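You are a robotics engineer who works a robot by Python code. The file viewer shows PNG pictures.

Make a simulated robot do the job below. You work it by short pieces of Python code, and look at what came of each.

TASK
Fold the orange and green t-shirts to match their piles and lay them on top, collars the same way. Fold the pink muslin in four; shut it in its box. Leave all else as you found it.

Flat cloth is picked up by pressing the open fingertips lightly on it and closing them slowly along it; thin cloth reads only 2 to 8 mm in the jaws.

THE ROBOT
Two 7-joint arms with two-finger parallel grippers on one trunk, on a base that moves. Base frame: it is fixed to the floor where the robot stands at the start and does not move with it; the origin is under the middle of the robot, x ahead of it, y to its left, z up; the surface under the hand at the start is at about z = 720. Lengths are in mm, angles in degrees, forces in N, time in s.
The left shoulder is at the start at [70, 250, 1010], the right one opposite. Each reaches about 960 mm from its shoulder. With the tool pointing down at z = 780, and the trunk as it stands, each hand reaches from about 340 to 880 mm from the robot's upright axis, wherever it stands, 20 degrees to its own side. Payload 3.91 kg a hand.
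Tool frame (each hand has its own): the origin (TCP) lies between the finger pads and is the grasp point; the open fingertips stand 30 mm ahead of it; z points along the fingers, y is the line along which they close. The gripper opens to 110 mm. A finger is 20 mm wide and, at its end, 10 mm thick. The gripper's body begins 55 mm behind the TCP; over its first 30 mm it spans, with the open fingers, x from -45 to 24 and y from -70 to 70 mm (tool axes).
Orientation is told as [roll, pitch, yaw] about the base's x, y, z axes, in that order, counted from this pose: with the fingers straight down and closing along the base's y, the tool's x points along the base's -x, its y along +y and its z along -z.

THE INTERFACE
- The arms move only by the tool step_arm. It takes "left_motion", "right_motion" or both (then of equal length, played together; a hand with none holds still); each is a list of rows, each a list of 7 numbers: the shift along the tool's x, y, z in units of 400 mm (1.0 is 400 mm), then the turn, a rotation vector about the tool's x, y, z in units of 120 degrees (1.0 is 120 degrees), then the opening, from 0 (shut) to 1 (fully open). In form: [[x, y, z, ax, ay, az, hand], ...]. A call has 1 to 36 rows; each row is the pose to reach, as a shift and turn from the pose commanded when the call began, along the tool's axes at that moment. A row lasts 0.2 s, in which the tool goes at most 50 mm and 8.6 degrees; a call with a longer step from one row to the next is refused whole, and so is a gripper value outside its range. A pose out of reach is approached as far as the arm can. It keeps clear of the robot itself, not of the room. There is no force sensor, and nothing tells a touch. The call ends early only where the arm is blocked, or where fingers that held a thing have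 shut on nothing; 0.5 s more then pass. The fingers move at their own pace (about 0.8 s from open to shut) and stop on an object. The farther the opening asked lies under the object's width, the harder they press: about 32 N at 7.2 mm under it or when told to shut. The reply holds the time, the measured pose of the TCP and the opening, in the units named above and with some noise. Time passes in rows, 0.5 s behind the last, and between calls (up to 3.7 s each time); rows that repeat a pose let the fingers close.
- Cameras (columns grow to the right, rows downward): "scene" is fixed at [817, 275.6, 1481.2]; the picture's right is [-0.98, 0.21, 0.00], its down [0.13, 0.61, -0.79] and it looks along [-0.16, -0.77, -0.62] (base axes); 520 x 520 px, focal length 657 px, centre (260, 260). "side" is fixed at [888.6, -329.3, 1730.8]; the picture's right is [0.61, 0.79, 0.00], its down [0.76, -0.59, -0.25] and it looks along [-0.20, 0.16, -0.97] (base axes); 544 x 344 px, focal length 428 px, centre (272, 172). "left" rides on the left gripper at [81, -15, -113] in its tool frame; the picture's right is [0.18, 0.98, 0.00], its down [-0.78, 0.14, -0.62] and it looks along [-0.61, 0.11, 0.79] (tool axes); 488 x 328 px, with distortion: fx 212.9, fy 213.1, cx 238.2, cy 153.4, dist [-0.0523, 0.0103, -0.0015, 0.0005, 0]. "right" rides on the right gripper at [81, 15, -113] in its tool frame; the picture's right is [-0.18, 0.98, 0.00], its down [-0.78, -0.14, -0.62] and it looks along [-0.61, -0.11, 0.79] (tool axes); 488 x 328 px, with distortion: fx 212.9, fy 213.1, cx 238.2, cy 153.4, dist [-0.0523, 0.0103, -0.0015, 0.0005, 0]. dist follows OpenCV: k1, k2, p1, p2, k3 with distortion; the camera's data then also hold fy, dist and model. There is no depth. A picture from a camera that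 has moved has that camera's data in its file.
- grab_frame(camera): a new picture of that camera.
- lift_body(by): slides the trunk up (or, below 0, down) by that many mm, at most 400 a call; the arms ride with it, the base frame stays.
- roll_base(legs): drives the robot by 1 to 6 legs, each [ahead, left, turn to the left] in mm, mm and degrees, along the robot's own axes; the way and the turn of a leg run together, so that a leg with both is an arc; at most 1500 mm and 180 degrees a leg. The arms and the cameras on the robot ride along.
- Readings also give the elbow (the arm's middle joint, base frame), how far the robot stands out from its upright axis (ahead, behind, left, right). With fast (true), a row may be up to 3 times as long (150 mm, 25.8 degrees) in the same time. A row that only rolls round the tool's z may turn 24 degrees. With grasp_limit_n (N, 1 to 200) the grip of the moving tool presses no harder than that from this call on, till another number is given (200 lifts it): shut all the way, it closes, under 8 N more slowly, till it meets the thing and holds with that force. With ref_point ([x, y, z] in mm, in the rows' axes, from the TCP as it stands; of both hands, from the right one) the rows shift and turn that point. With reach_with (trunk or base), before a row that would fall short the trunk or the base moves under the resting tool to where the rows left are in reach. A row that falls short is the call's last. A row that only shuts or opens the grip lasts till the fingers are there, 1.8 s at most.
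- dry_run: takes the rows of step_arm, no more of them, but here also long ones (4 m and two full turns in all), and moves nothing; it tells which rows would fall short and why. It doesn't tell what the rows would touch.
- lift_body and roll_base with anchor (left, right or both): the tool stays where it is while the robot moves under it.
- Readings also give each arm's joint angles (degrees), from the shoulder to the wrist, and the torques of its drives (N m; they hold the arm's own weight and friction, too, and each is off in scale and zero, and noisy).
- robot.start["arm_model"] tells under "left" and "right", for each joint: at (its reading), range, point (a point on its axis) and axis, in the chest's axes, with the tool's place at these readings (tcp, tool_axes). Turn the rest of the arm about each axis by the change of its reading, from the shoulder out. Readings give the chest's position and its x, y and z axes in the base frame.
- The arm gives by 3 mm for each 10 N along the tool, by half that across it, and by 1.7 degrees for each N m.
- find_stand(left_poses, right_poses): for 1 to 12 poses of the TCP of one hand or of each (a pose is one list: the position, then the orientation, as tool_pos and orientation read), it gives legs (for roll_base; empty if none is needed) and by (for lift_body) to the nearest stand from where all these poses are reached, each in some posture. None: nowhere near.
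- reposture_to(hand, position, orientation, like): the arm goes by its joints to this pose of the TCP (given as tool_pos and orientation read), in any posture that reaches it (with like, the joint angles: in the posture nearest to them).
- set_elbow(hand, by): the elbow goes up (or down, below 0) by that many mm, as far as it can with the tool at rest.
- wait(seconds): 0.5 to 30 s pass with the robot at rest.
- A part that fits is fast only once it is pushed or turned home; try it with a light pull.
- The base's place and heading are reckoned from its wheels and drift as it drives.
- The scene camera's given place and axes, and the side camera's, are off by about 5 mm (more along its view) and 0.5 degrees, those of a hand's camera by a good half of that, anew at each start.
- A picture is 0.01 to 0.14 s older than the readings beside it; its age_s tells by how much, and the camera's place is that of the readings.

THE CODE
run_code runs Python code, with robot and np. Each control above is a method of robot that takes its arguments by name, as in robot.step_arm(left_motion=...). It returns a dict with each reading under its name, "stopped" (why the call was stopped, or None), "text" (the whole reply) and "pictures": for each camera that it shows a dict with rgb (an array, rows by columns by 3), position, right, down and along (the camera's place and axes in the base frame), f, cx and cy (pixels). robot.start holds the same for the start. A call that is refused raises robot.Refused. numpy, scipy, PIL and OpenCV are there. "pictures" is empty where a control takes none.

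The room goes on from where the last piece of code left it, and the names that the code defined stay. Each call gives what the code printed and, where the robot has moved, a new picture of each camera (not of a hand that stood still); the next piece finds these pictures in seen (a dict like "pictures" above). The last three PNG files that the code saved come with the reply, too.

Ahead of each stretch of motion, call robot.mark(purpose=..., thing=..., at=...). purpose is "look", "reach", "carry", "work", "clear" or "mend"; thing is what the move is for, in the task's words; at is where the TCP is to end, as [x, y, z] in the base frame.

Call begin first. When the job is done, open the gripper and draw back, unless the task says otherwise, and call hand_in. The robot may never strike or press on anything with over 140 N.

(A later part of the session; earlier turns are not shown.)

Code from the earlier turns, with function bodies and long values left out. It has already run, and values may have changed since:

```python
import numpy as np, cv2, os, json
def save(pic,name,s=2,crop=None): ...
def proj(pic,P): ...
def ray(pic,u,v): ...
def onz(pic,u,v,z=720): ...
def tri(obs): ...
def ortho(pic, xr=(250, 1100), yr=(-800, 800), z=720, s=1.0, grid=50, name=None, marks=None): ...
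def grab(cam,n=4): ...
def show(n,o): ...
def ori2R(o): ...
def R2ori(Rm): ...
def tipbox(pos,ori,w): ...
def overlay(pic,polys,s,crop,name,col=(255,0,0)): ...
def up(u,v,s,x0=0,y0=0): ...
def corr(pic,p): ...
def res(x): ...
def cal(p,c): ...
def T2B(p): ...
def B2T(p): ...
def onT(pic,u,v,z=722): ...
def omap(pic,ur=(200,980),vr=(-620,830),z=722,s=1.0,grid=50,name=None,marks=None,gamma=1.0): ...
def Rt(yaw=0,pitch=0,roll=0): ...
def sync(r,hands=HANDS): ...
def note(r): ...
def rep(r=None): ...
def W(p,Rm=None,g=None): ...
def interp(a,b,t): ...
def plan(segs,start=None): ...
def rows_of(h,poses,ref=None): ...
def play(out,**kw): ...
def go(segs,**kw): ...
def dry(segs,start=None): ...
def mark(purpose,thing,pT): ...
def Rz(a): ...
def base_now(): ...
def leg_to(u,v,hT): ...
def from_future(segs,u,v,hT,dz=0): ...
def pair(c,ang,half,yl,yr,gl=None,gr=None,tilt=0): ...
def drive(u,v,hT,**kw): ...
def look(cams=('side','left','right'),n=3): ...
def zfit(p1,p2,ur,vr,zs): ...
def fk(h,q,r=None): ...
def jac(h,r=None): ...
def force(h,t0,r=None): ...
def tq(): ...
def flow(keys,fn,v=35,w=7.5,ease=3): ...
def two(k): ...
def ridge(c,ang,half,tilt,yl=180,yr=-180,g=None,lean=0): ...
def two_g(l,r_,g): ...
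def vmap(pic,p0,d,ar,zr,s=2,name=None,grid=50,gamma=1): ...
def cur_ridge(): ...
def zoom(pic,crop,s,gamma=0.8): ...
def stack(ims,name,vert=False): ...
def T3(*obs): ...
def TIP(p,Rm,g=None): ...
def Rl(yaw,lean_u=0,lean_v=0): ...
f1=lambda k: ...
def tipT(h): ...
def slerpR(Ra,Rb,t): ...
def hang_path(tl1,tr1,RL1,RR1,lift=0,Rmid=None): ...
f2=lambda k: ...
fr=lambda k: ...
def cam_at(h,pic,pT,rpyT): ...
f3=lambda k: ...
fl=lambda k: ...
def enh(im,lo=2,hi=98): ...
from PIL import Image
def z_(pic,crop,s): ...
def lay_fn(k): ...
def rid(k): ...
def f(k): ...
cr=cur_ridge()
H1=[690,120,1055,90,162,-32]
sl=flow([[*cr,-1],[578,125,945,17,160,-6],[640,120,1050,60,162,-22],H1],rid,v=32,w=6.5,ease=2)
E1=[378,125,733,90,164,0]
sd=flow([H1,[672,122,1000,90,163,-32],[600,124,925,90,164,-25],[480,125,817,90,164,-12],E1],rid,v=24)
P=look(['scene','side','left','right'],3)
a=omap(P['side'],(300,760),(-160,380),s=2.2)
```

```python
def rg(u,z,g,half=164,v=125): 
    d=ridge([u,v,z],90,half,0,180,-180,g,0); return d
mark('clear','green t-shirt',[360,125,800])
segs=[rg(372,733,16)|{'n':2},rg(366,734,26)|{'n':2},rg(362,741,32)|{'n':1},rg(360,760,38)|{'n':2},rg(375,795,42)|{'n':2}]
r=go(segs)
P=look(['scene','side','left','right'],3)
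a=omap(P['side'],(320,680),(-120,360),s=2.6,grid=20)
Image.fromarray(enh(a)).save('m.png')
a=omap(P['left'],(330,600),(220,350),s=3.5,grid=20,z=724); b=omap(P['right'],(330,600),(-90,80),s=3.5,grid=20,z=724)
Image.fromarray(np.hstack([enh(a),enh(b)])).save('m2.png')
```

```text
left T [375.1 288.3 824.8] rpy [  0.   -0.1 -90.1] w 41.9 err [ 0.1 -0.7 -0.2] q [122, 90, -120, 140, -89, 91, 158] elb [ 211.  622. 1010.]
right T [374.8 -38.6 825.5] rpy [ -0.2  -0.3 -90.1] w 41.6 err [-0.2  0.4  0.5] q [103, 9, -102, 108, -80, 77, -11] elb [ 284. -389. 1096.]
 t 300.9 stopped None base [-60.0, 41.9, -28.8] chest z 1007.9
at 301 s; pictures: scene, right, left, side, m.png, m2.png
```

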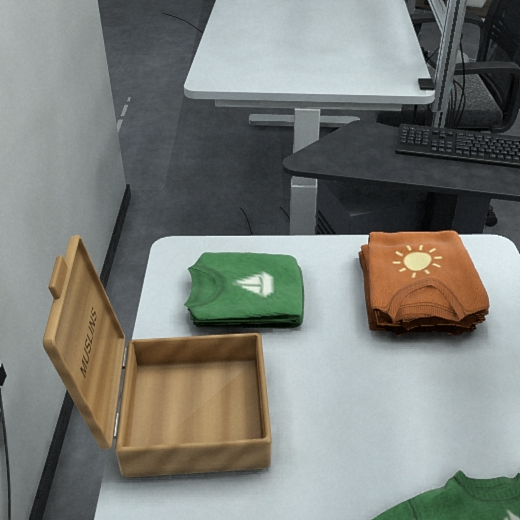

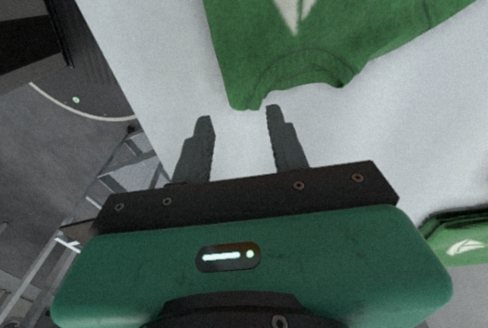

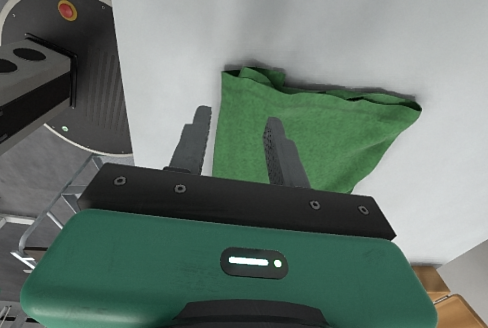

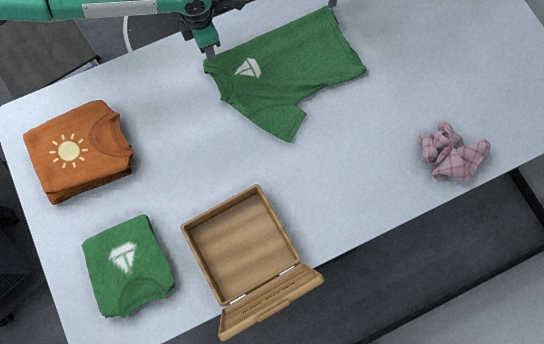

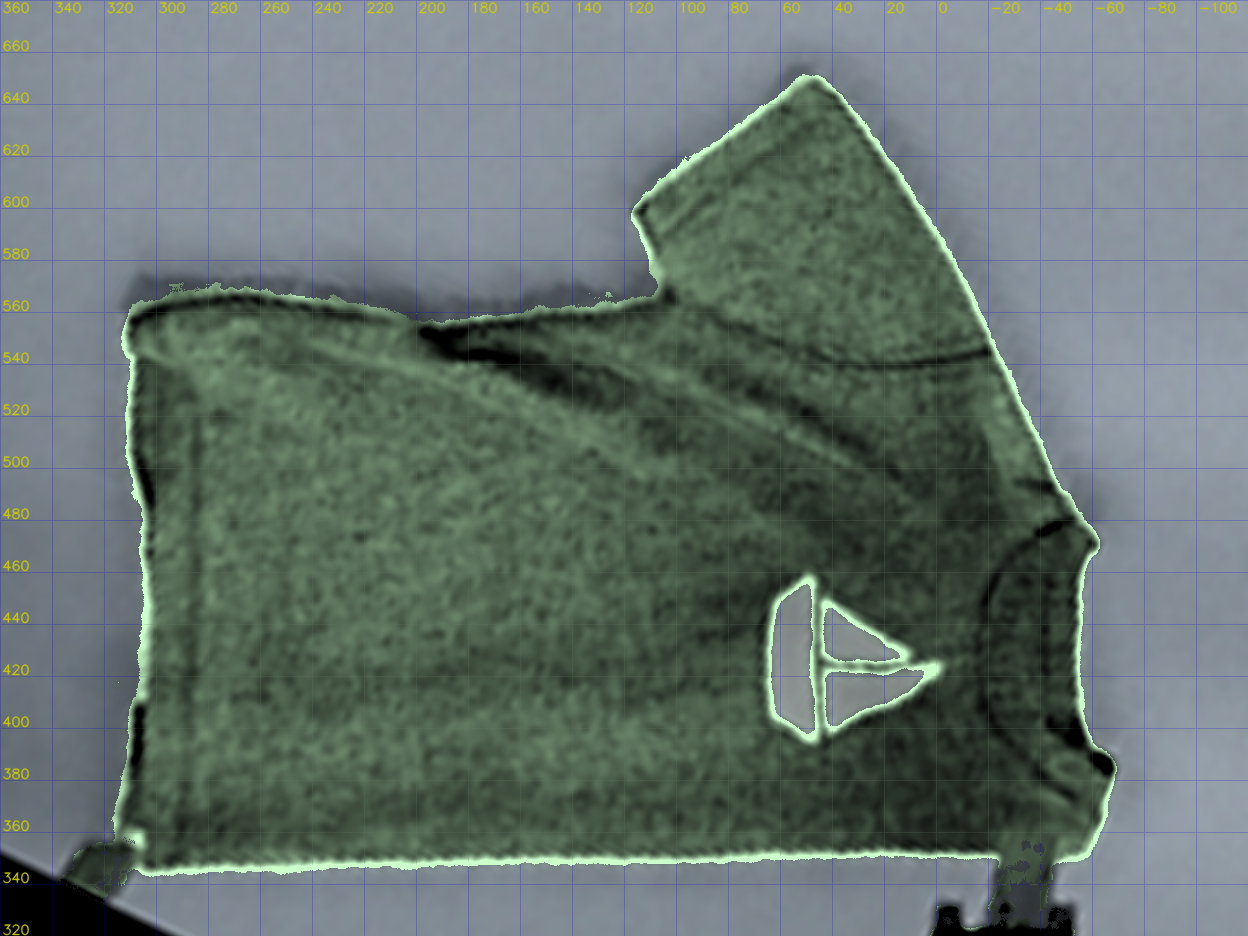

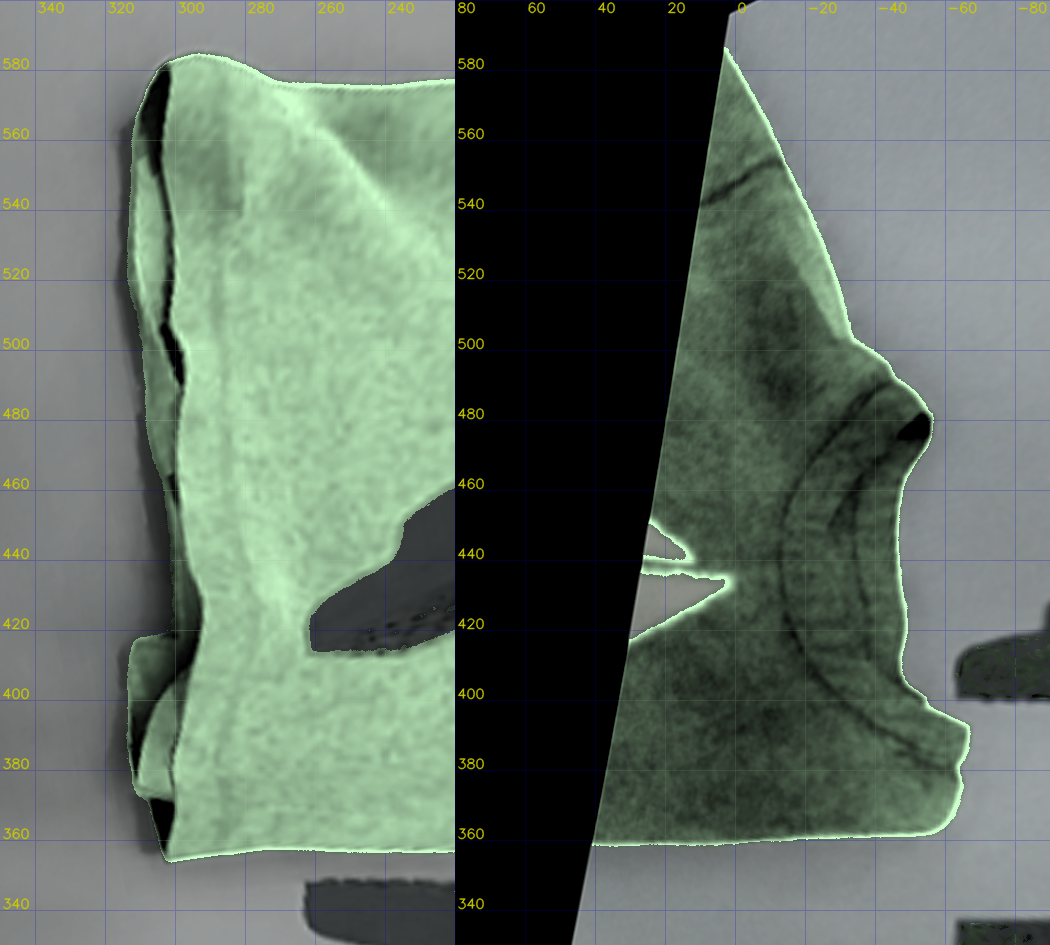

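```python
R270=Rt(270); Rm90=Rt(-90)
def tw(k,g=None):
    return {'left':TIP(k[0:3],R270,g),'right':TIP(k[3:6],Rm90,g)}
A0=[*tipT('left'),*tipT('right')]
sa=flow([A0,[480,283,780,482,-16,780],[512,281,737,514,-8,737]],lambda k:tw(k,42),v=30)
sa+=[tw([512,281,718.5,514,-8,719.5],42)|{'v':9}]
cl=[tw([493,281,718.5,495,-8,719.5],0)|{'n':9},tw([493,281,718.5,495,-8,719.5],0)|{'n':2}]
up=flow([[493,281,719,495,-8,720],[478,281,742,478,-8,745],[430,280,785,410,-7,810],[385,279,818,342,-5,850]],tw,v=24)
r=dry(sa+cl+up)
if 'every row' in r['text']:
    mark('reach','green t-shirt second fold line',[513,137,749])
    r=go(sa)
    Pa=look(['left','right'],1)
    r=go(cl)
    Pb=look(['left','right'],1)
    Image.fromarray(np.vstack([np.hstack([Pa['left']['rgb'],Pa['right']['rgb']]),np.hstack([Pb['left']['rgb'],Pb['right']['rgb']])])).resize((1952,1312)).save('m.png')
```

```text
35 rows: every row is in reach
left T [511.9 280.9 752.4] rpy [  0.1  -0.1 -90.1] w 41.9 err [-0.1 -0.1  3.9] q [108, 74, -122, 116, -92, 75, 148] elb [ 303.  573. 1039.]
right T [514.2  -7.7 753.2] rpy [ -0.1  -0.1 -90.1] w 41.4 err [0.2 0.3 3.7] q [94, -3, -106, 77, -82, 76, -29] elb [ 319. -311. 1033.]
 t 303.5 stopped None base [-60.0, 41.9, -28.8] chest z 1009.2
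left T [494.7 280.6 752.2] rpy [  0.3  -0.3 -90.1] w 4.6 err [ 1.7 -0.4  3.7] q [108, 76, -122, 120, -93, 76, 150] elb [ 293.  580. 1035.]
right T [495.7  -8.1 753.2] rpy [  0.1   0.2 -90.3] w 3.9 err [ 0.7 -0.1  3.7] q [95, -1, -106, 81, -83, 75, -26] elb [ 316. -322. 1037.]
 t 306.0 stopped None base [-60.0, 41.9, -28.8] chest z 1008.9
at 306 s; pictures: scene, right, left, side, m.png
```

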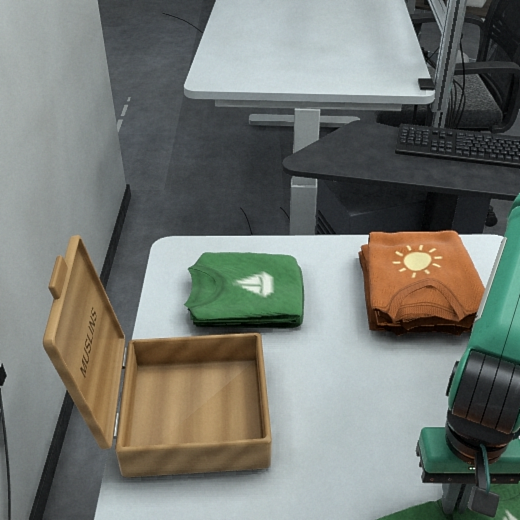

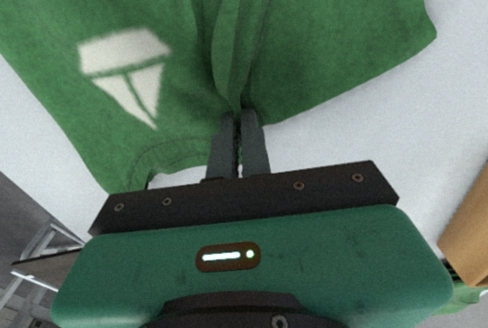

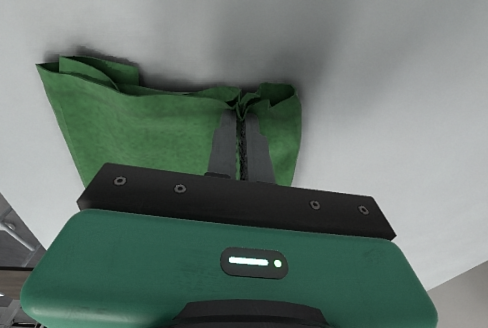

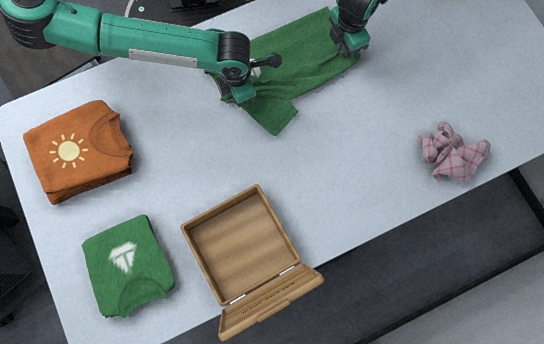

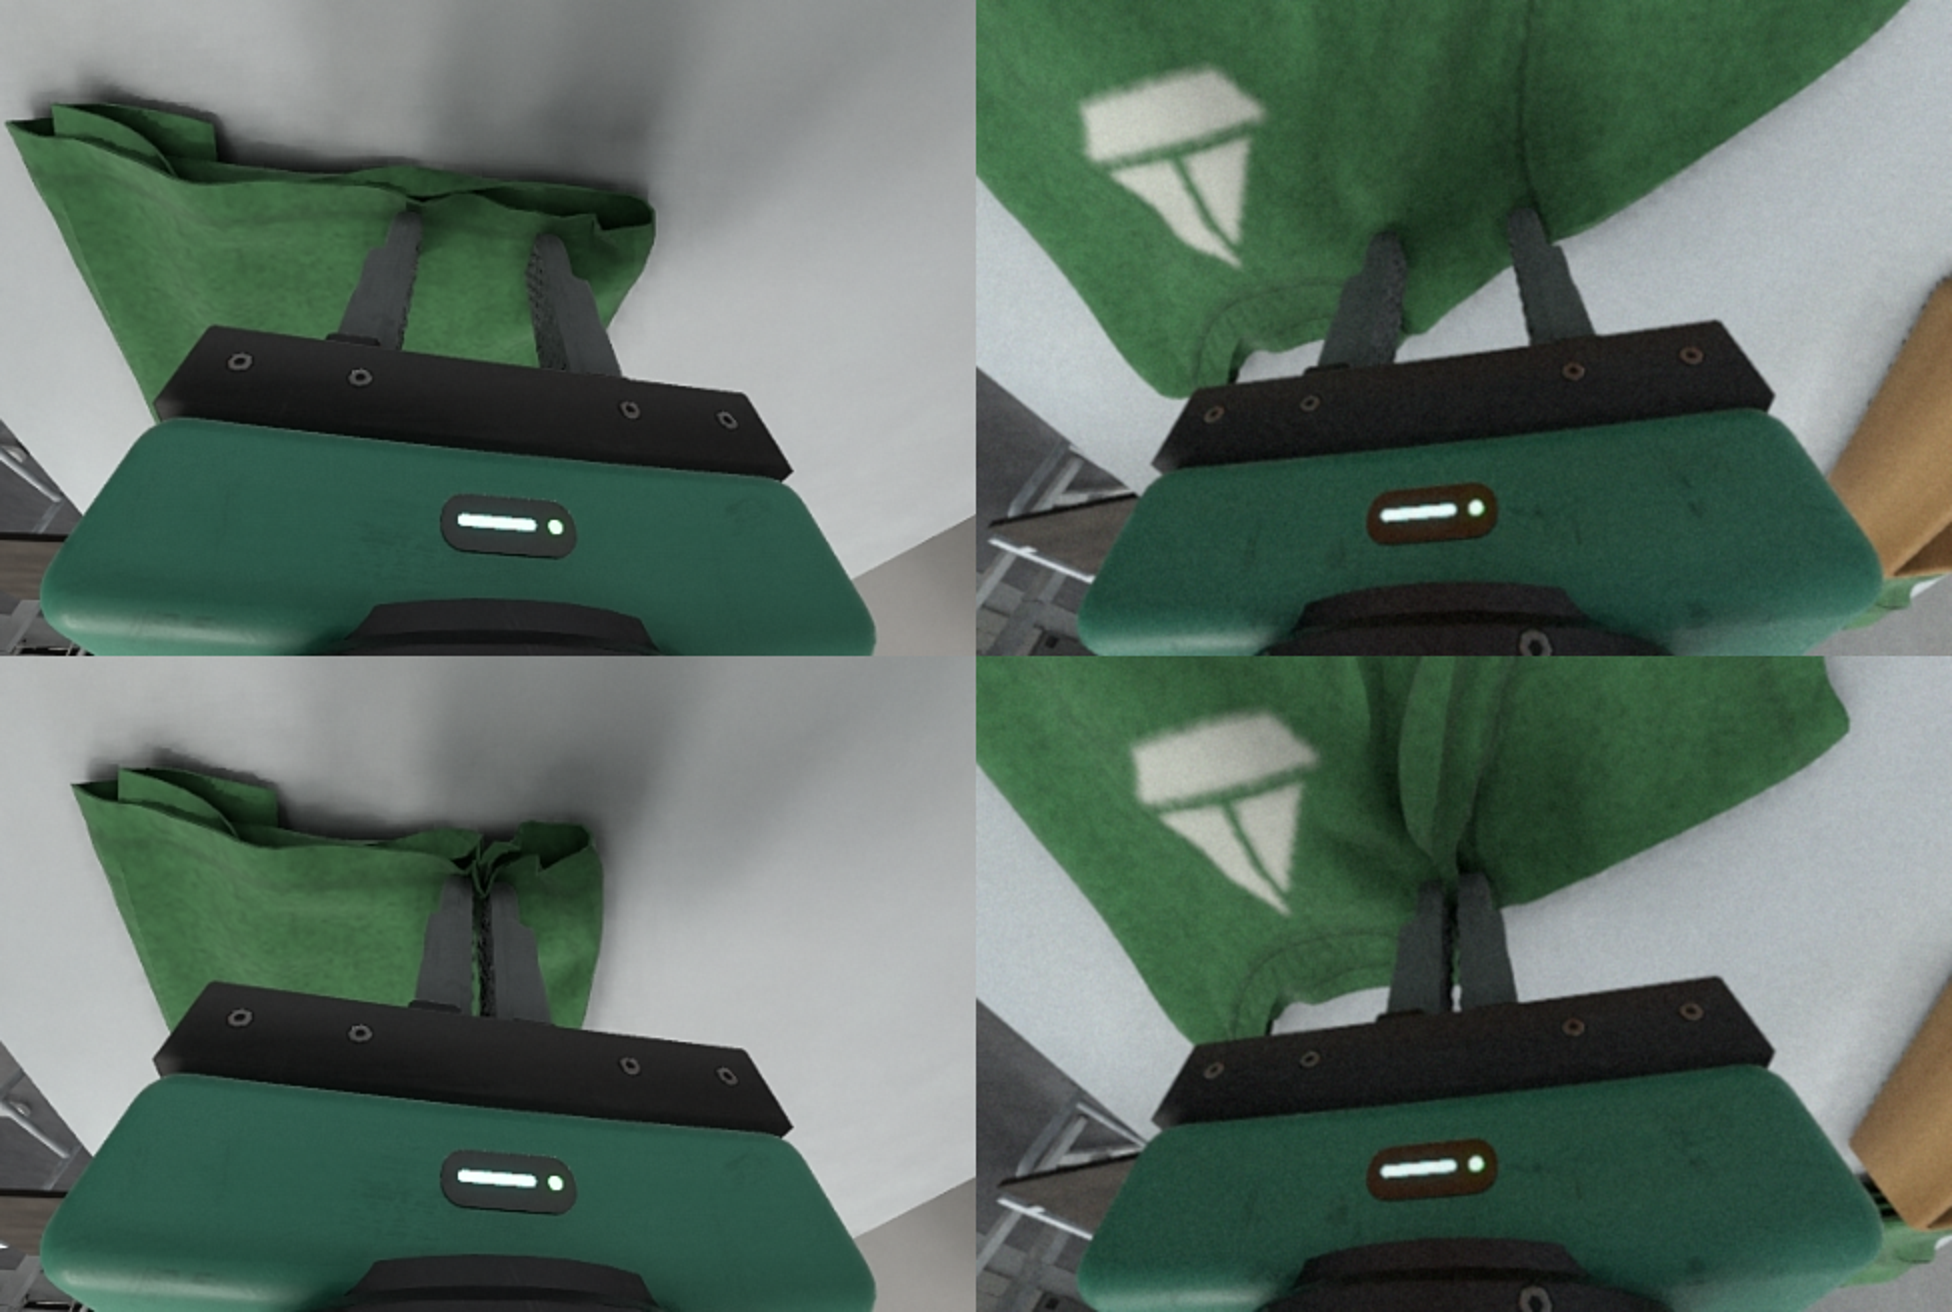

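```python
up=flow([[493,281,719,495,-8,720],[478,282,742,478,-9,745],[430,282,785,410,-8,810],[385,281,818,342,-7,850]],tw,v=22)
mark('work','green t-shirt second side fold',[364,137,864])
r=go(up)
P=look(['scene','side','left','right'],3)
Image.fromarray(enh(cv2.resize(P['side']['rgb'][0:130,170:390],None,fx=7,fy=7,interpolation=cv2.INTER_CUBIC))).save('s1.png')
Image.fromarray(np.hstack([P['left']['rgb'],P['right']['rgb']])).resize((1952,656)).save('m.png')
```

```text
left T [385.2 281.4 847.8] rpy [ -0.1  -0.2 -90.1] w 4.4 err [ 0.2  0.4 -0.2] q [117, 87, -111, 138, -85, 93, 158] elb [ 226.  616. 1020.]
right T [342.4  -6.7 880.1] rpy [  0.   -0.1 -90.2] w 3.9 err [0.4 0.3 0.1] q [108, 7, -96, 110, -75, 80, -6] elb [ 283. -369. 1131.]
 t 309.1 stopped None base [-60.0, 41.9, -28.8] chest z 1008.9
at 310 s; pictures: scene, right, left, side, s1.png, m.png
```

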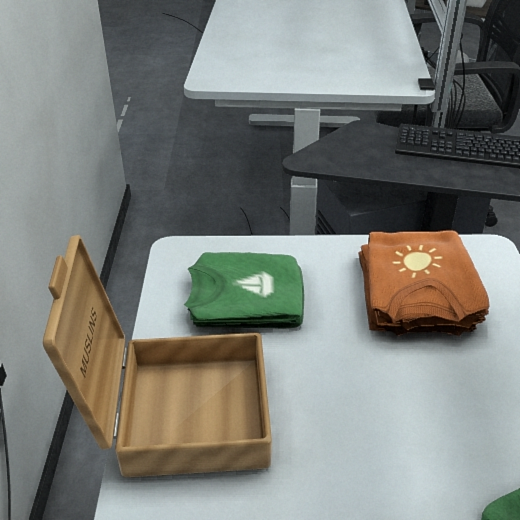

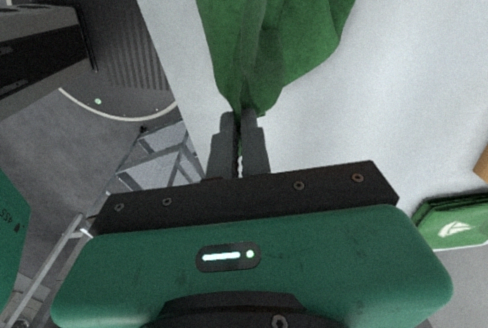

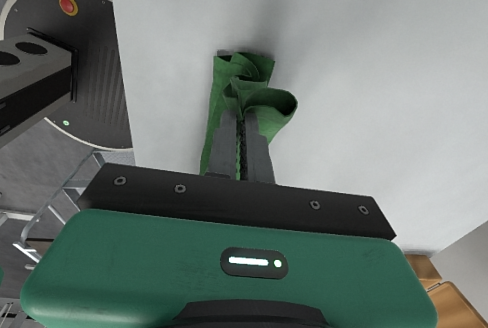

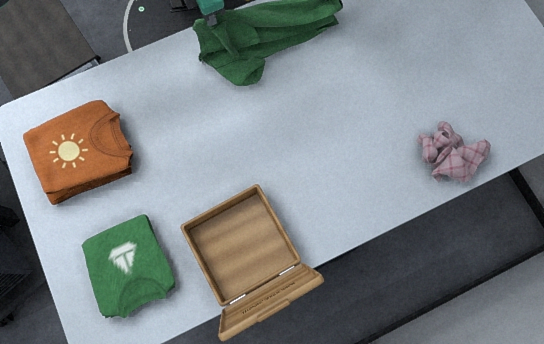

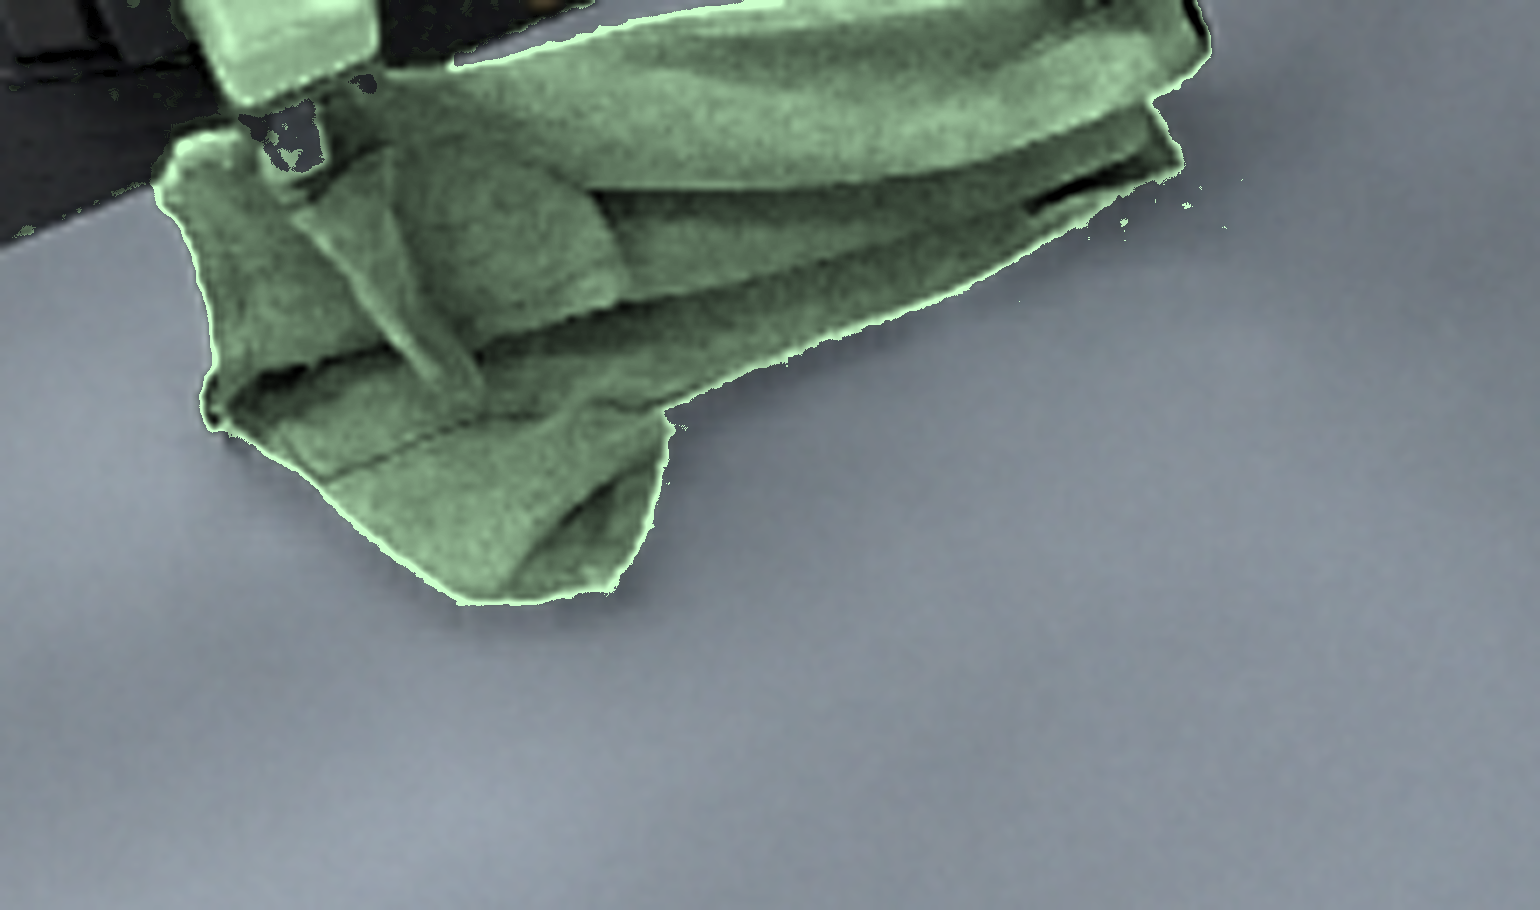

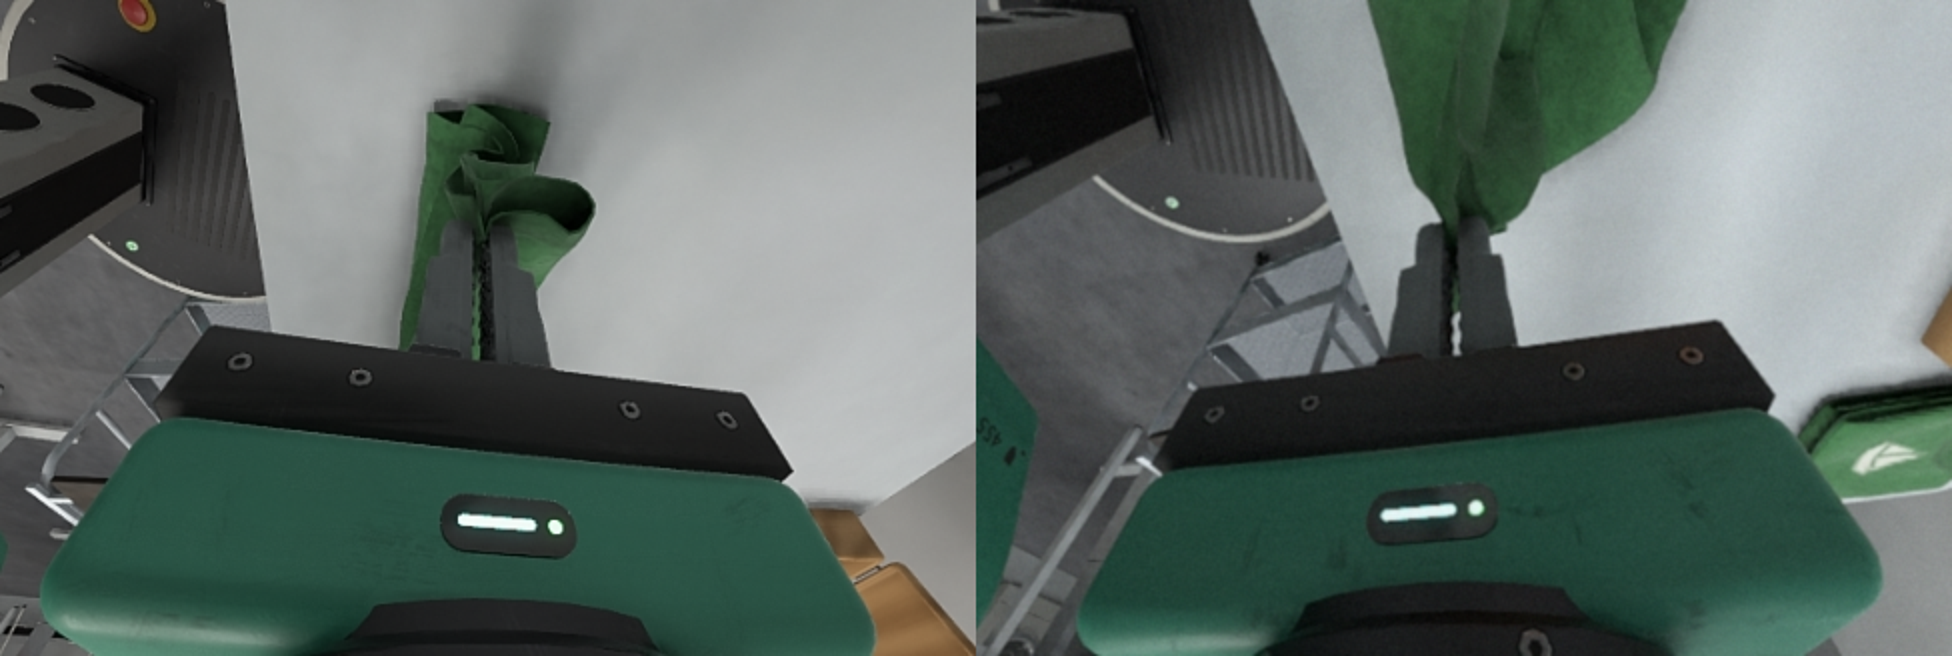

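```python
print('hem flap end',T3((P['left'],296,106),(P['side'],342.5,7)))
for z in (728,740,760): print(z,onT(P['side'],235.7,55.7,z),onT(P['side'],170+625/7,295/7,z))
print('fold edge hem',onT(P['left'],214,56,726),'flap1 end',onT(P['left'],274,61,724))
Image.fromarray(z_(P['right'],(180,0,370,130),7)).save('m.png')
Image.fromarray(z_(P['left'],(190,40,320,160),8)).save('m2.png')
```

```text
hem flap end (array([423. , 298.7, 814.5]), array([2.2, 2.2]))
728 [380.66720226  22.78475437 728.        ] [371.54511597  94.31246163 728.        ]
740 [387.34612884  20.84144713 740.        ] [378.33432581  91.50440613 740.        ]
760 [398.47767315  17.60260173 760.        ] [389.64967554  86.82431364 760.        ]
fold edge hem [354.43768863 302.04387515 726.        ] flap1 end [417.62970439 307.85224568 724.        ]
at 310 s; pictures: m.png, m2.png
```

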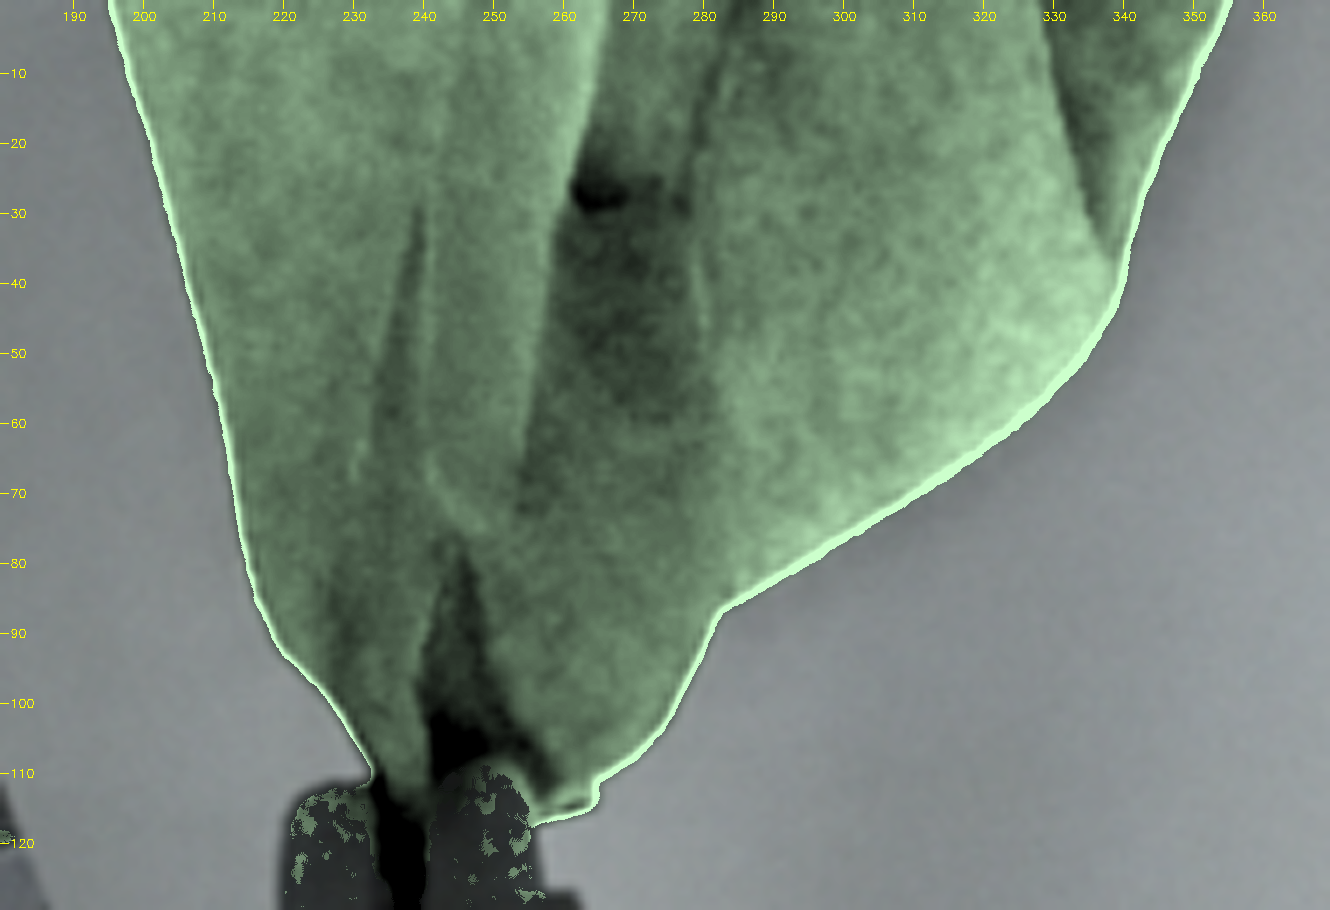

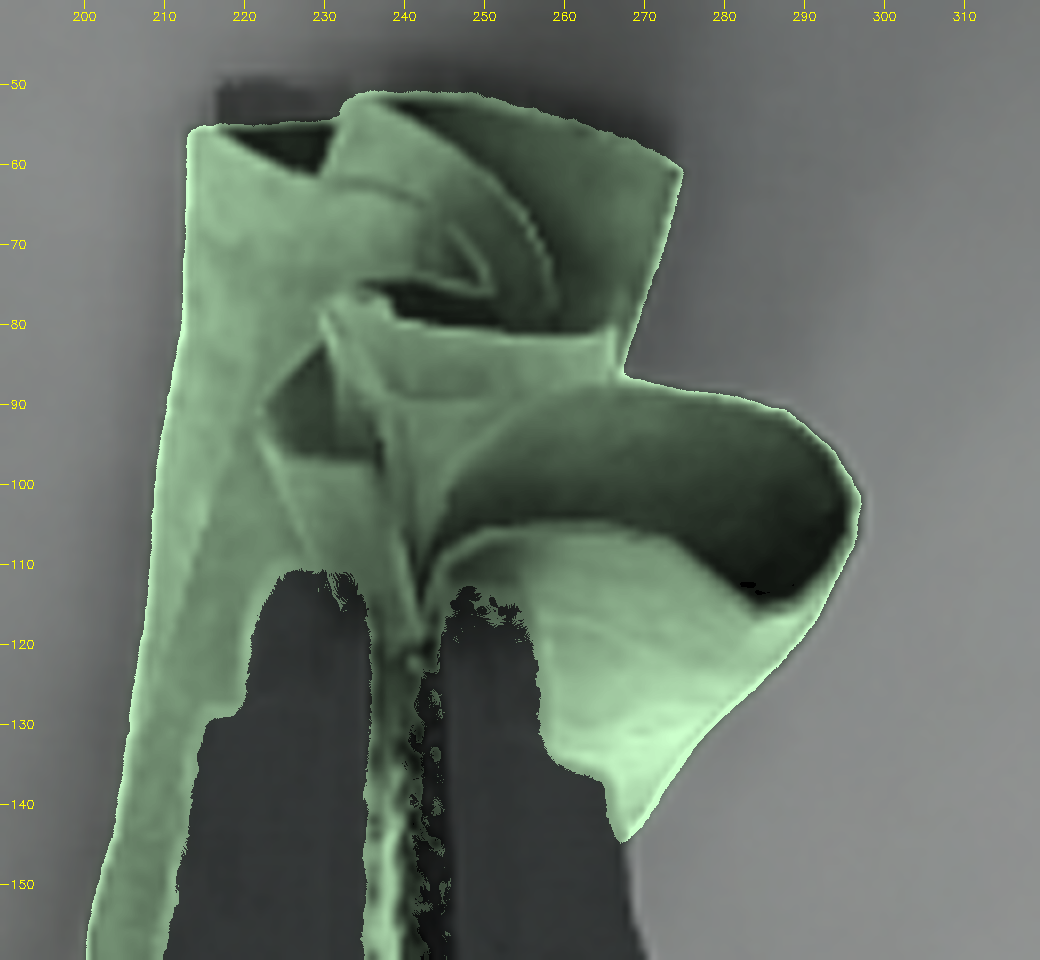

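```python
def tl(k,g=None):
    return {'left':TIP(k[0:3],Rl(270,-k[3],k[8] if len(k)>8 else 0),g),'right':TIP(k[4:7],Rl(-90,-k[7],0),g)}
for mx in (62,55,48):
    keys=[[385,281,818,0,342,-7,850,0],[392,281,800,mx*0.7,352,-7,838,10],[410,282,777,mx,385,-8,803,20],[440,282,756,mx,430,-8,765,25],[474,282,745,mx*0.72,472,-8,743,22],[497,282,737,22,497,-8,735,15]]
    sd=flow(keys,tl,v=18,w=7)
    print(mx); r=dry(sd)
    if 'every row' in r['text']: break
```

```text
62
23 rows: every row is in reach
at 310 s; pictures: scene, side
```

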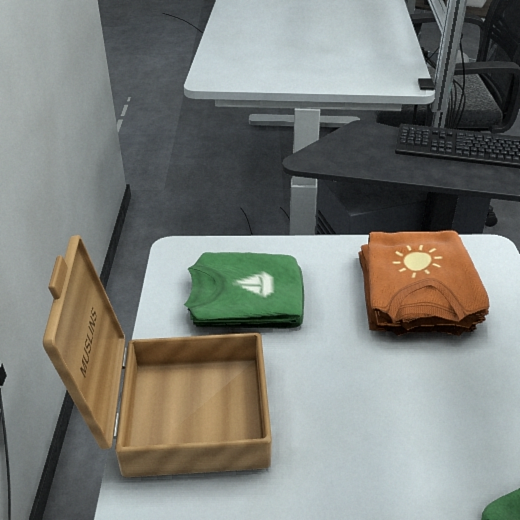

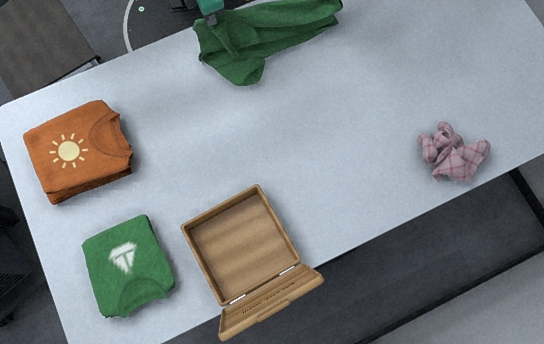

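```python
keys=[[385,281,818,0,342,-7,850,0],[392,281,800,44,352,-7,838,10],[410,282,777,62,385,-8,803,20],[436,282,757,62,425,-8,769,25]]
sd=flow(keys,tl,v=18,w=7,ease=2)
mark('work','green t-shirt second side fold',[505,137,763])
r=go(sd)
P=look(['scene','side','left','right'],2)
Image.fromarray(z_(P['left'],(150,30,330,170),7)).save('m2.png')
Image.fromarray(enh(cv2.resize(P['side']['rgb'][0:130,170:390],None,fx=7,fy=7,interpolation=cv2.INTER_CUBIC))).save('s1.png')
```

```text
left T [462.7 282.5 771.2] rpy [-62.   -0.2 -89.9] w 4.1 err [0.2 0.5 0.1] q [98, 60, -123, 90, -44, 110, 133] elb [ 379.  505. 1027.]
right T [437.4  -8.1 796.6] rpy [-24.7  -0.2 -90. ] w 3.9 err [-0.2 -0.1  0.4] q [93, -2, -100, 77, -63, 93, -30] elb [ 317. -318. 1029.]
 t 313.0 stopped None base [-60.0, 41.9, -28.8] chest z 1008.7
at 313 s; pictures: scene, right, left, side, m2.png, s1.png
```

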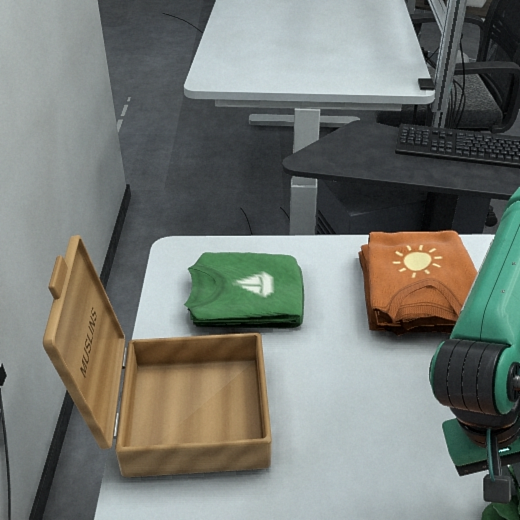

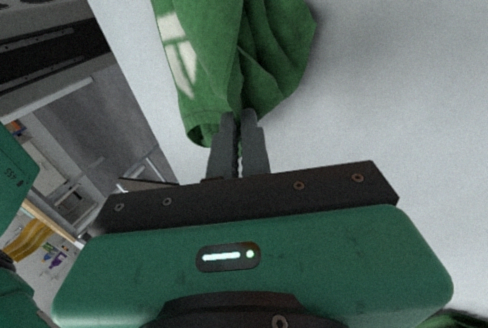

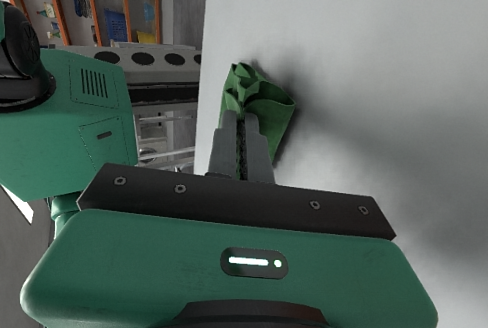

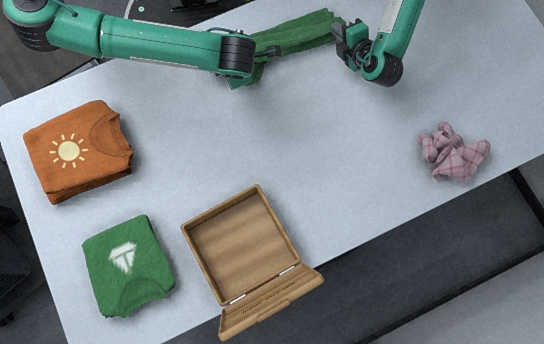

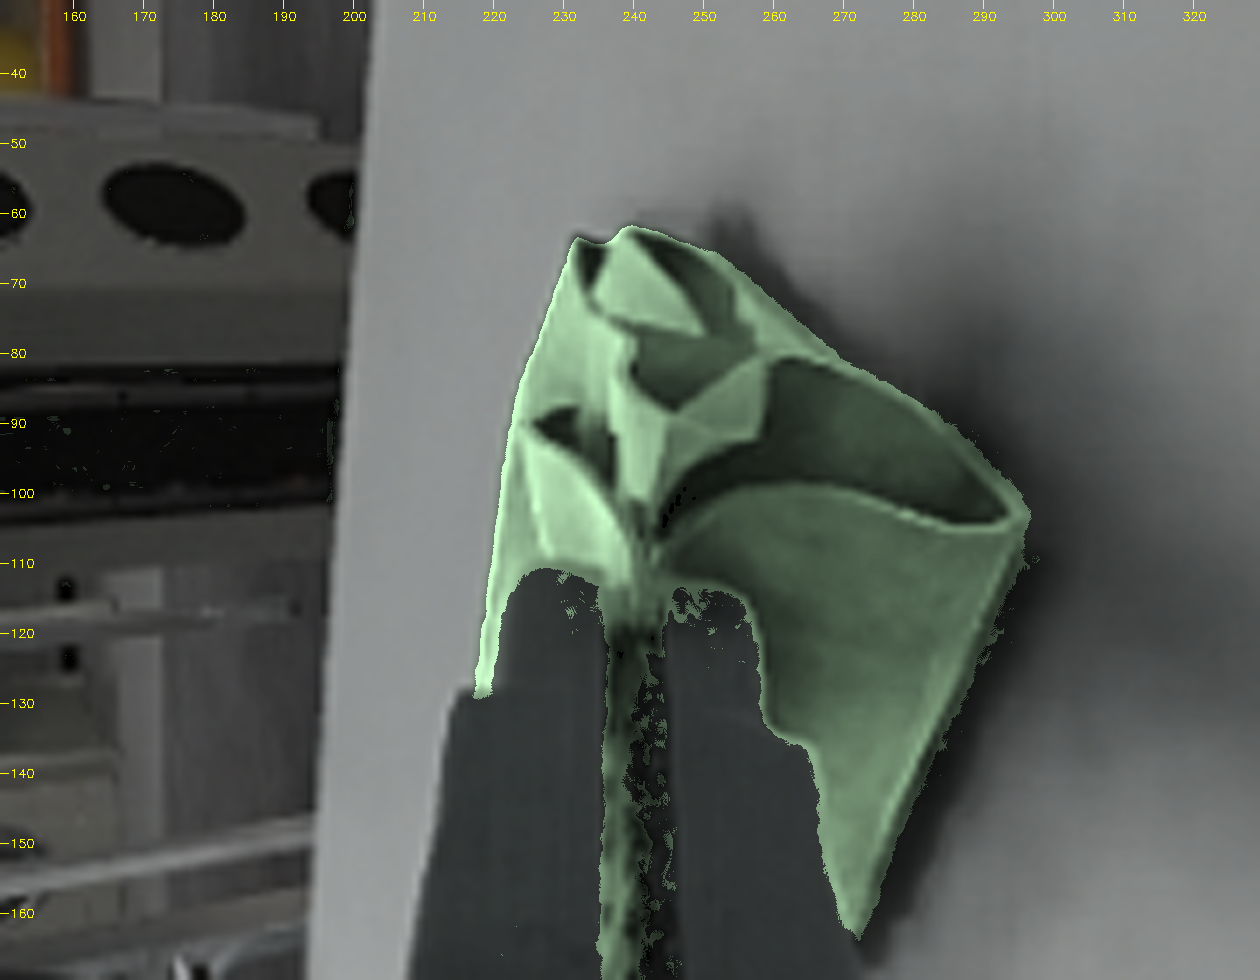

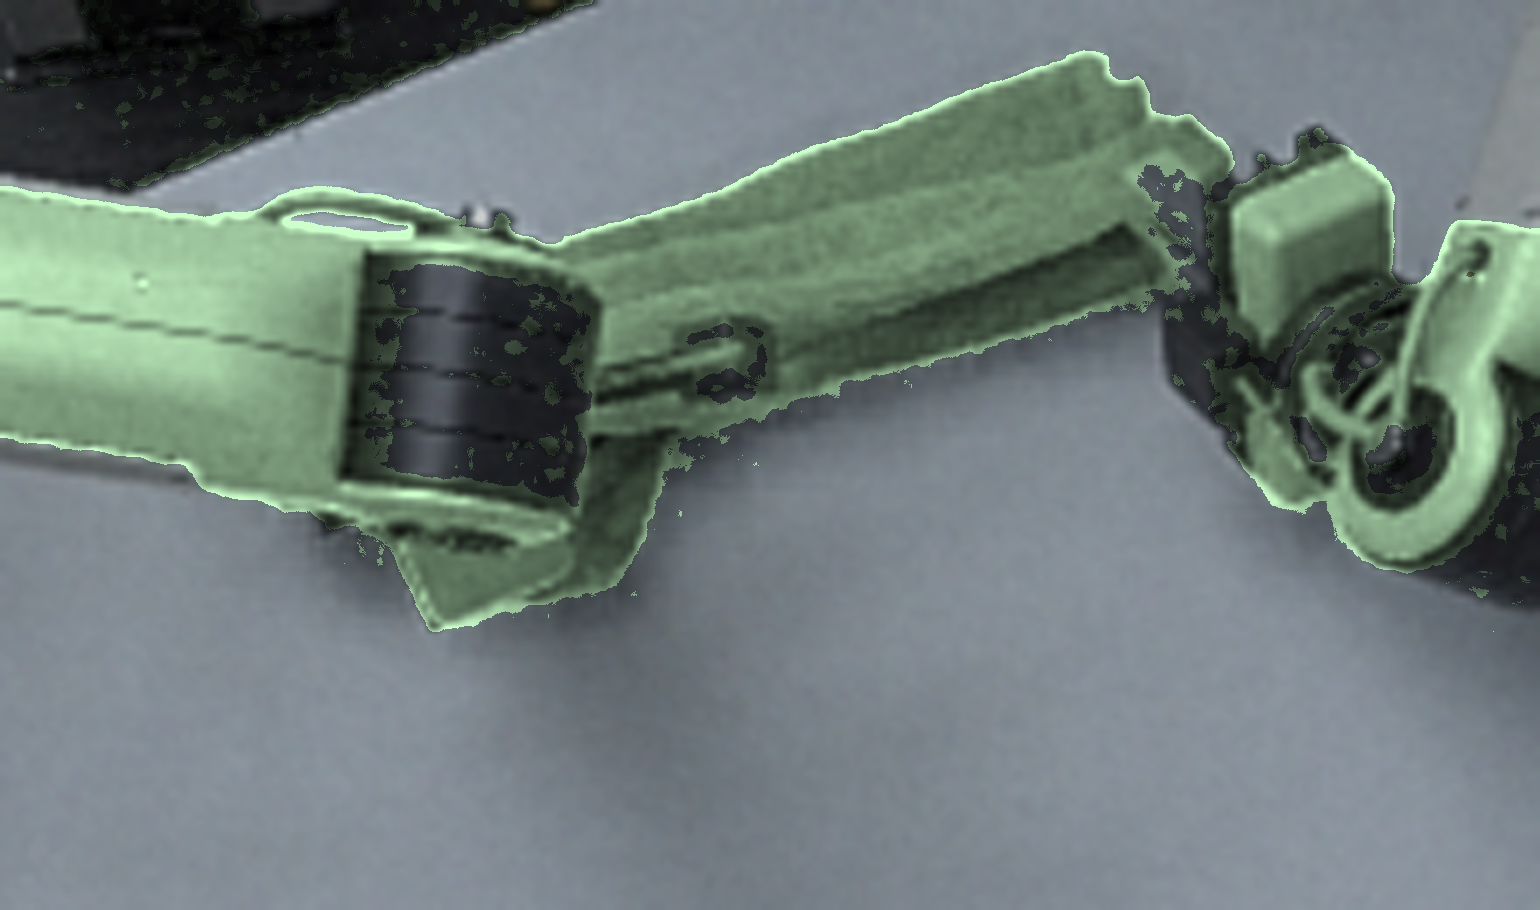

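```python
print(onT(P['left'],295,103,723),onT(P['left'],272,163,723))
keys=[[436,282,757,62,425,-8,769,25],[462,282,754,60,455,-8,755,24],[484,282,746,46,480,-8,743,21],[498,282,738,25,498,-8,735,15]]
sd=flow(keys,tl,v=12,w=6,ease=1)
r=go(sd)
P=look(['scene','side','left','right'],2)
Image.fromarray(z_(P['left'],(90,30,330,170),6)).save('m2.png')
Image.fromarray(enh(omap(P['side'],(320,580),(-120,360),s=2.6,grid=20))).save('m.png')
```

```text
[451.25089864 304.87499203 723.        ] [450.21116599 245.2659928  723.        ]
left T [510.7 282.  765.4] rpy [-24.7   0.1 -89.9] w 3.9 err [0.  0.  0.2] q [106, 66, -121, 102, -68, 89, 137] elb [ 344.  539. 1049.]
right T [506.3  -7.7 764. ] rpy [-15.1  -0.3 -90.1] w 3.9 err [0.5 0.3 0. ] q [92, -6, -104, 66, -70, 87, -37] elb [ 323. -290. 1022.]
 t 315.5 stopped None base [-60.0, 41.9, -28.8] chest z 1010.3
at 316 s; pictures: scene, right, left, side, m2.png, m.png
```

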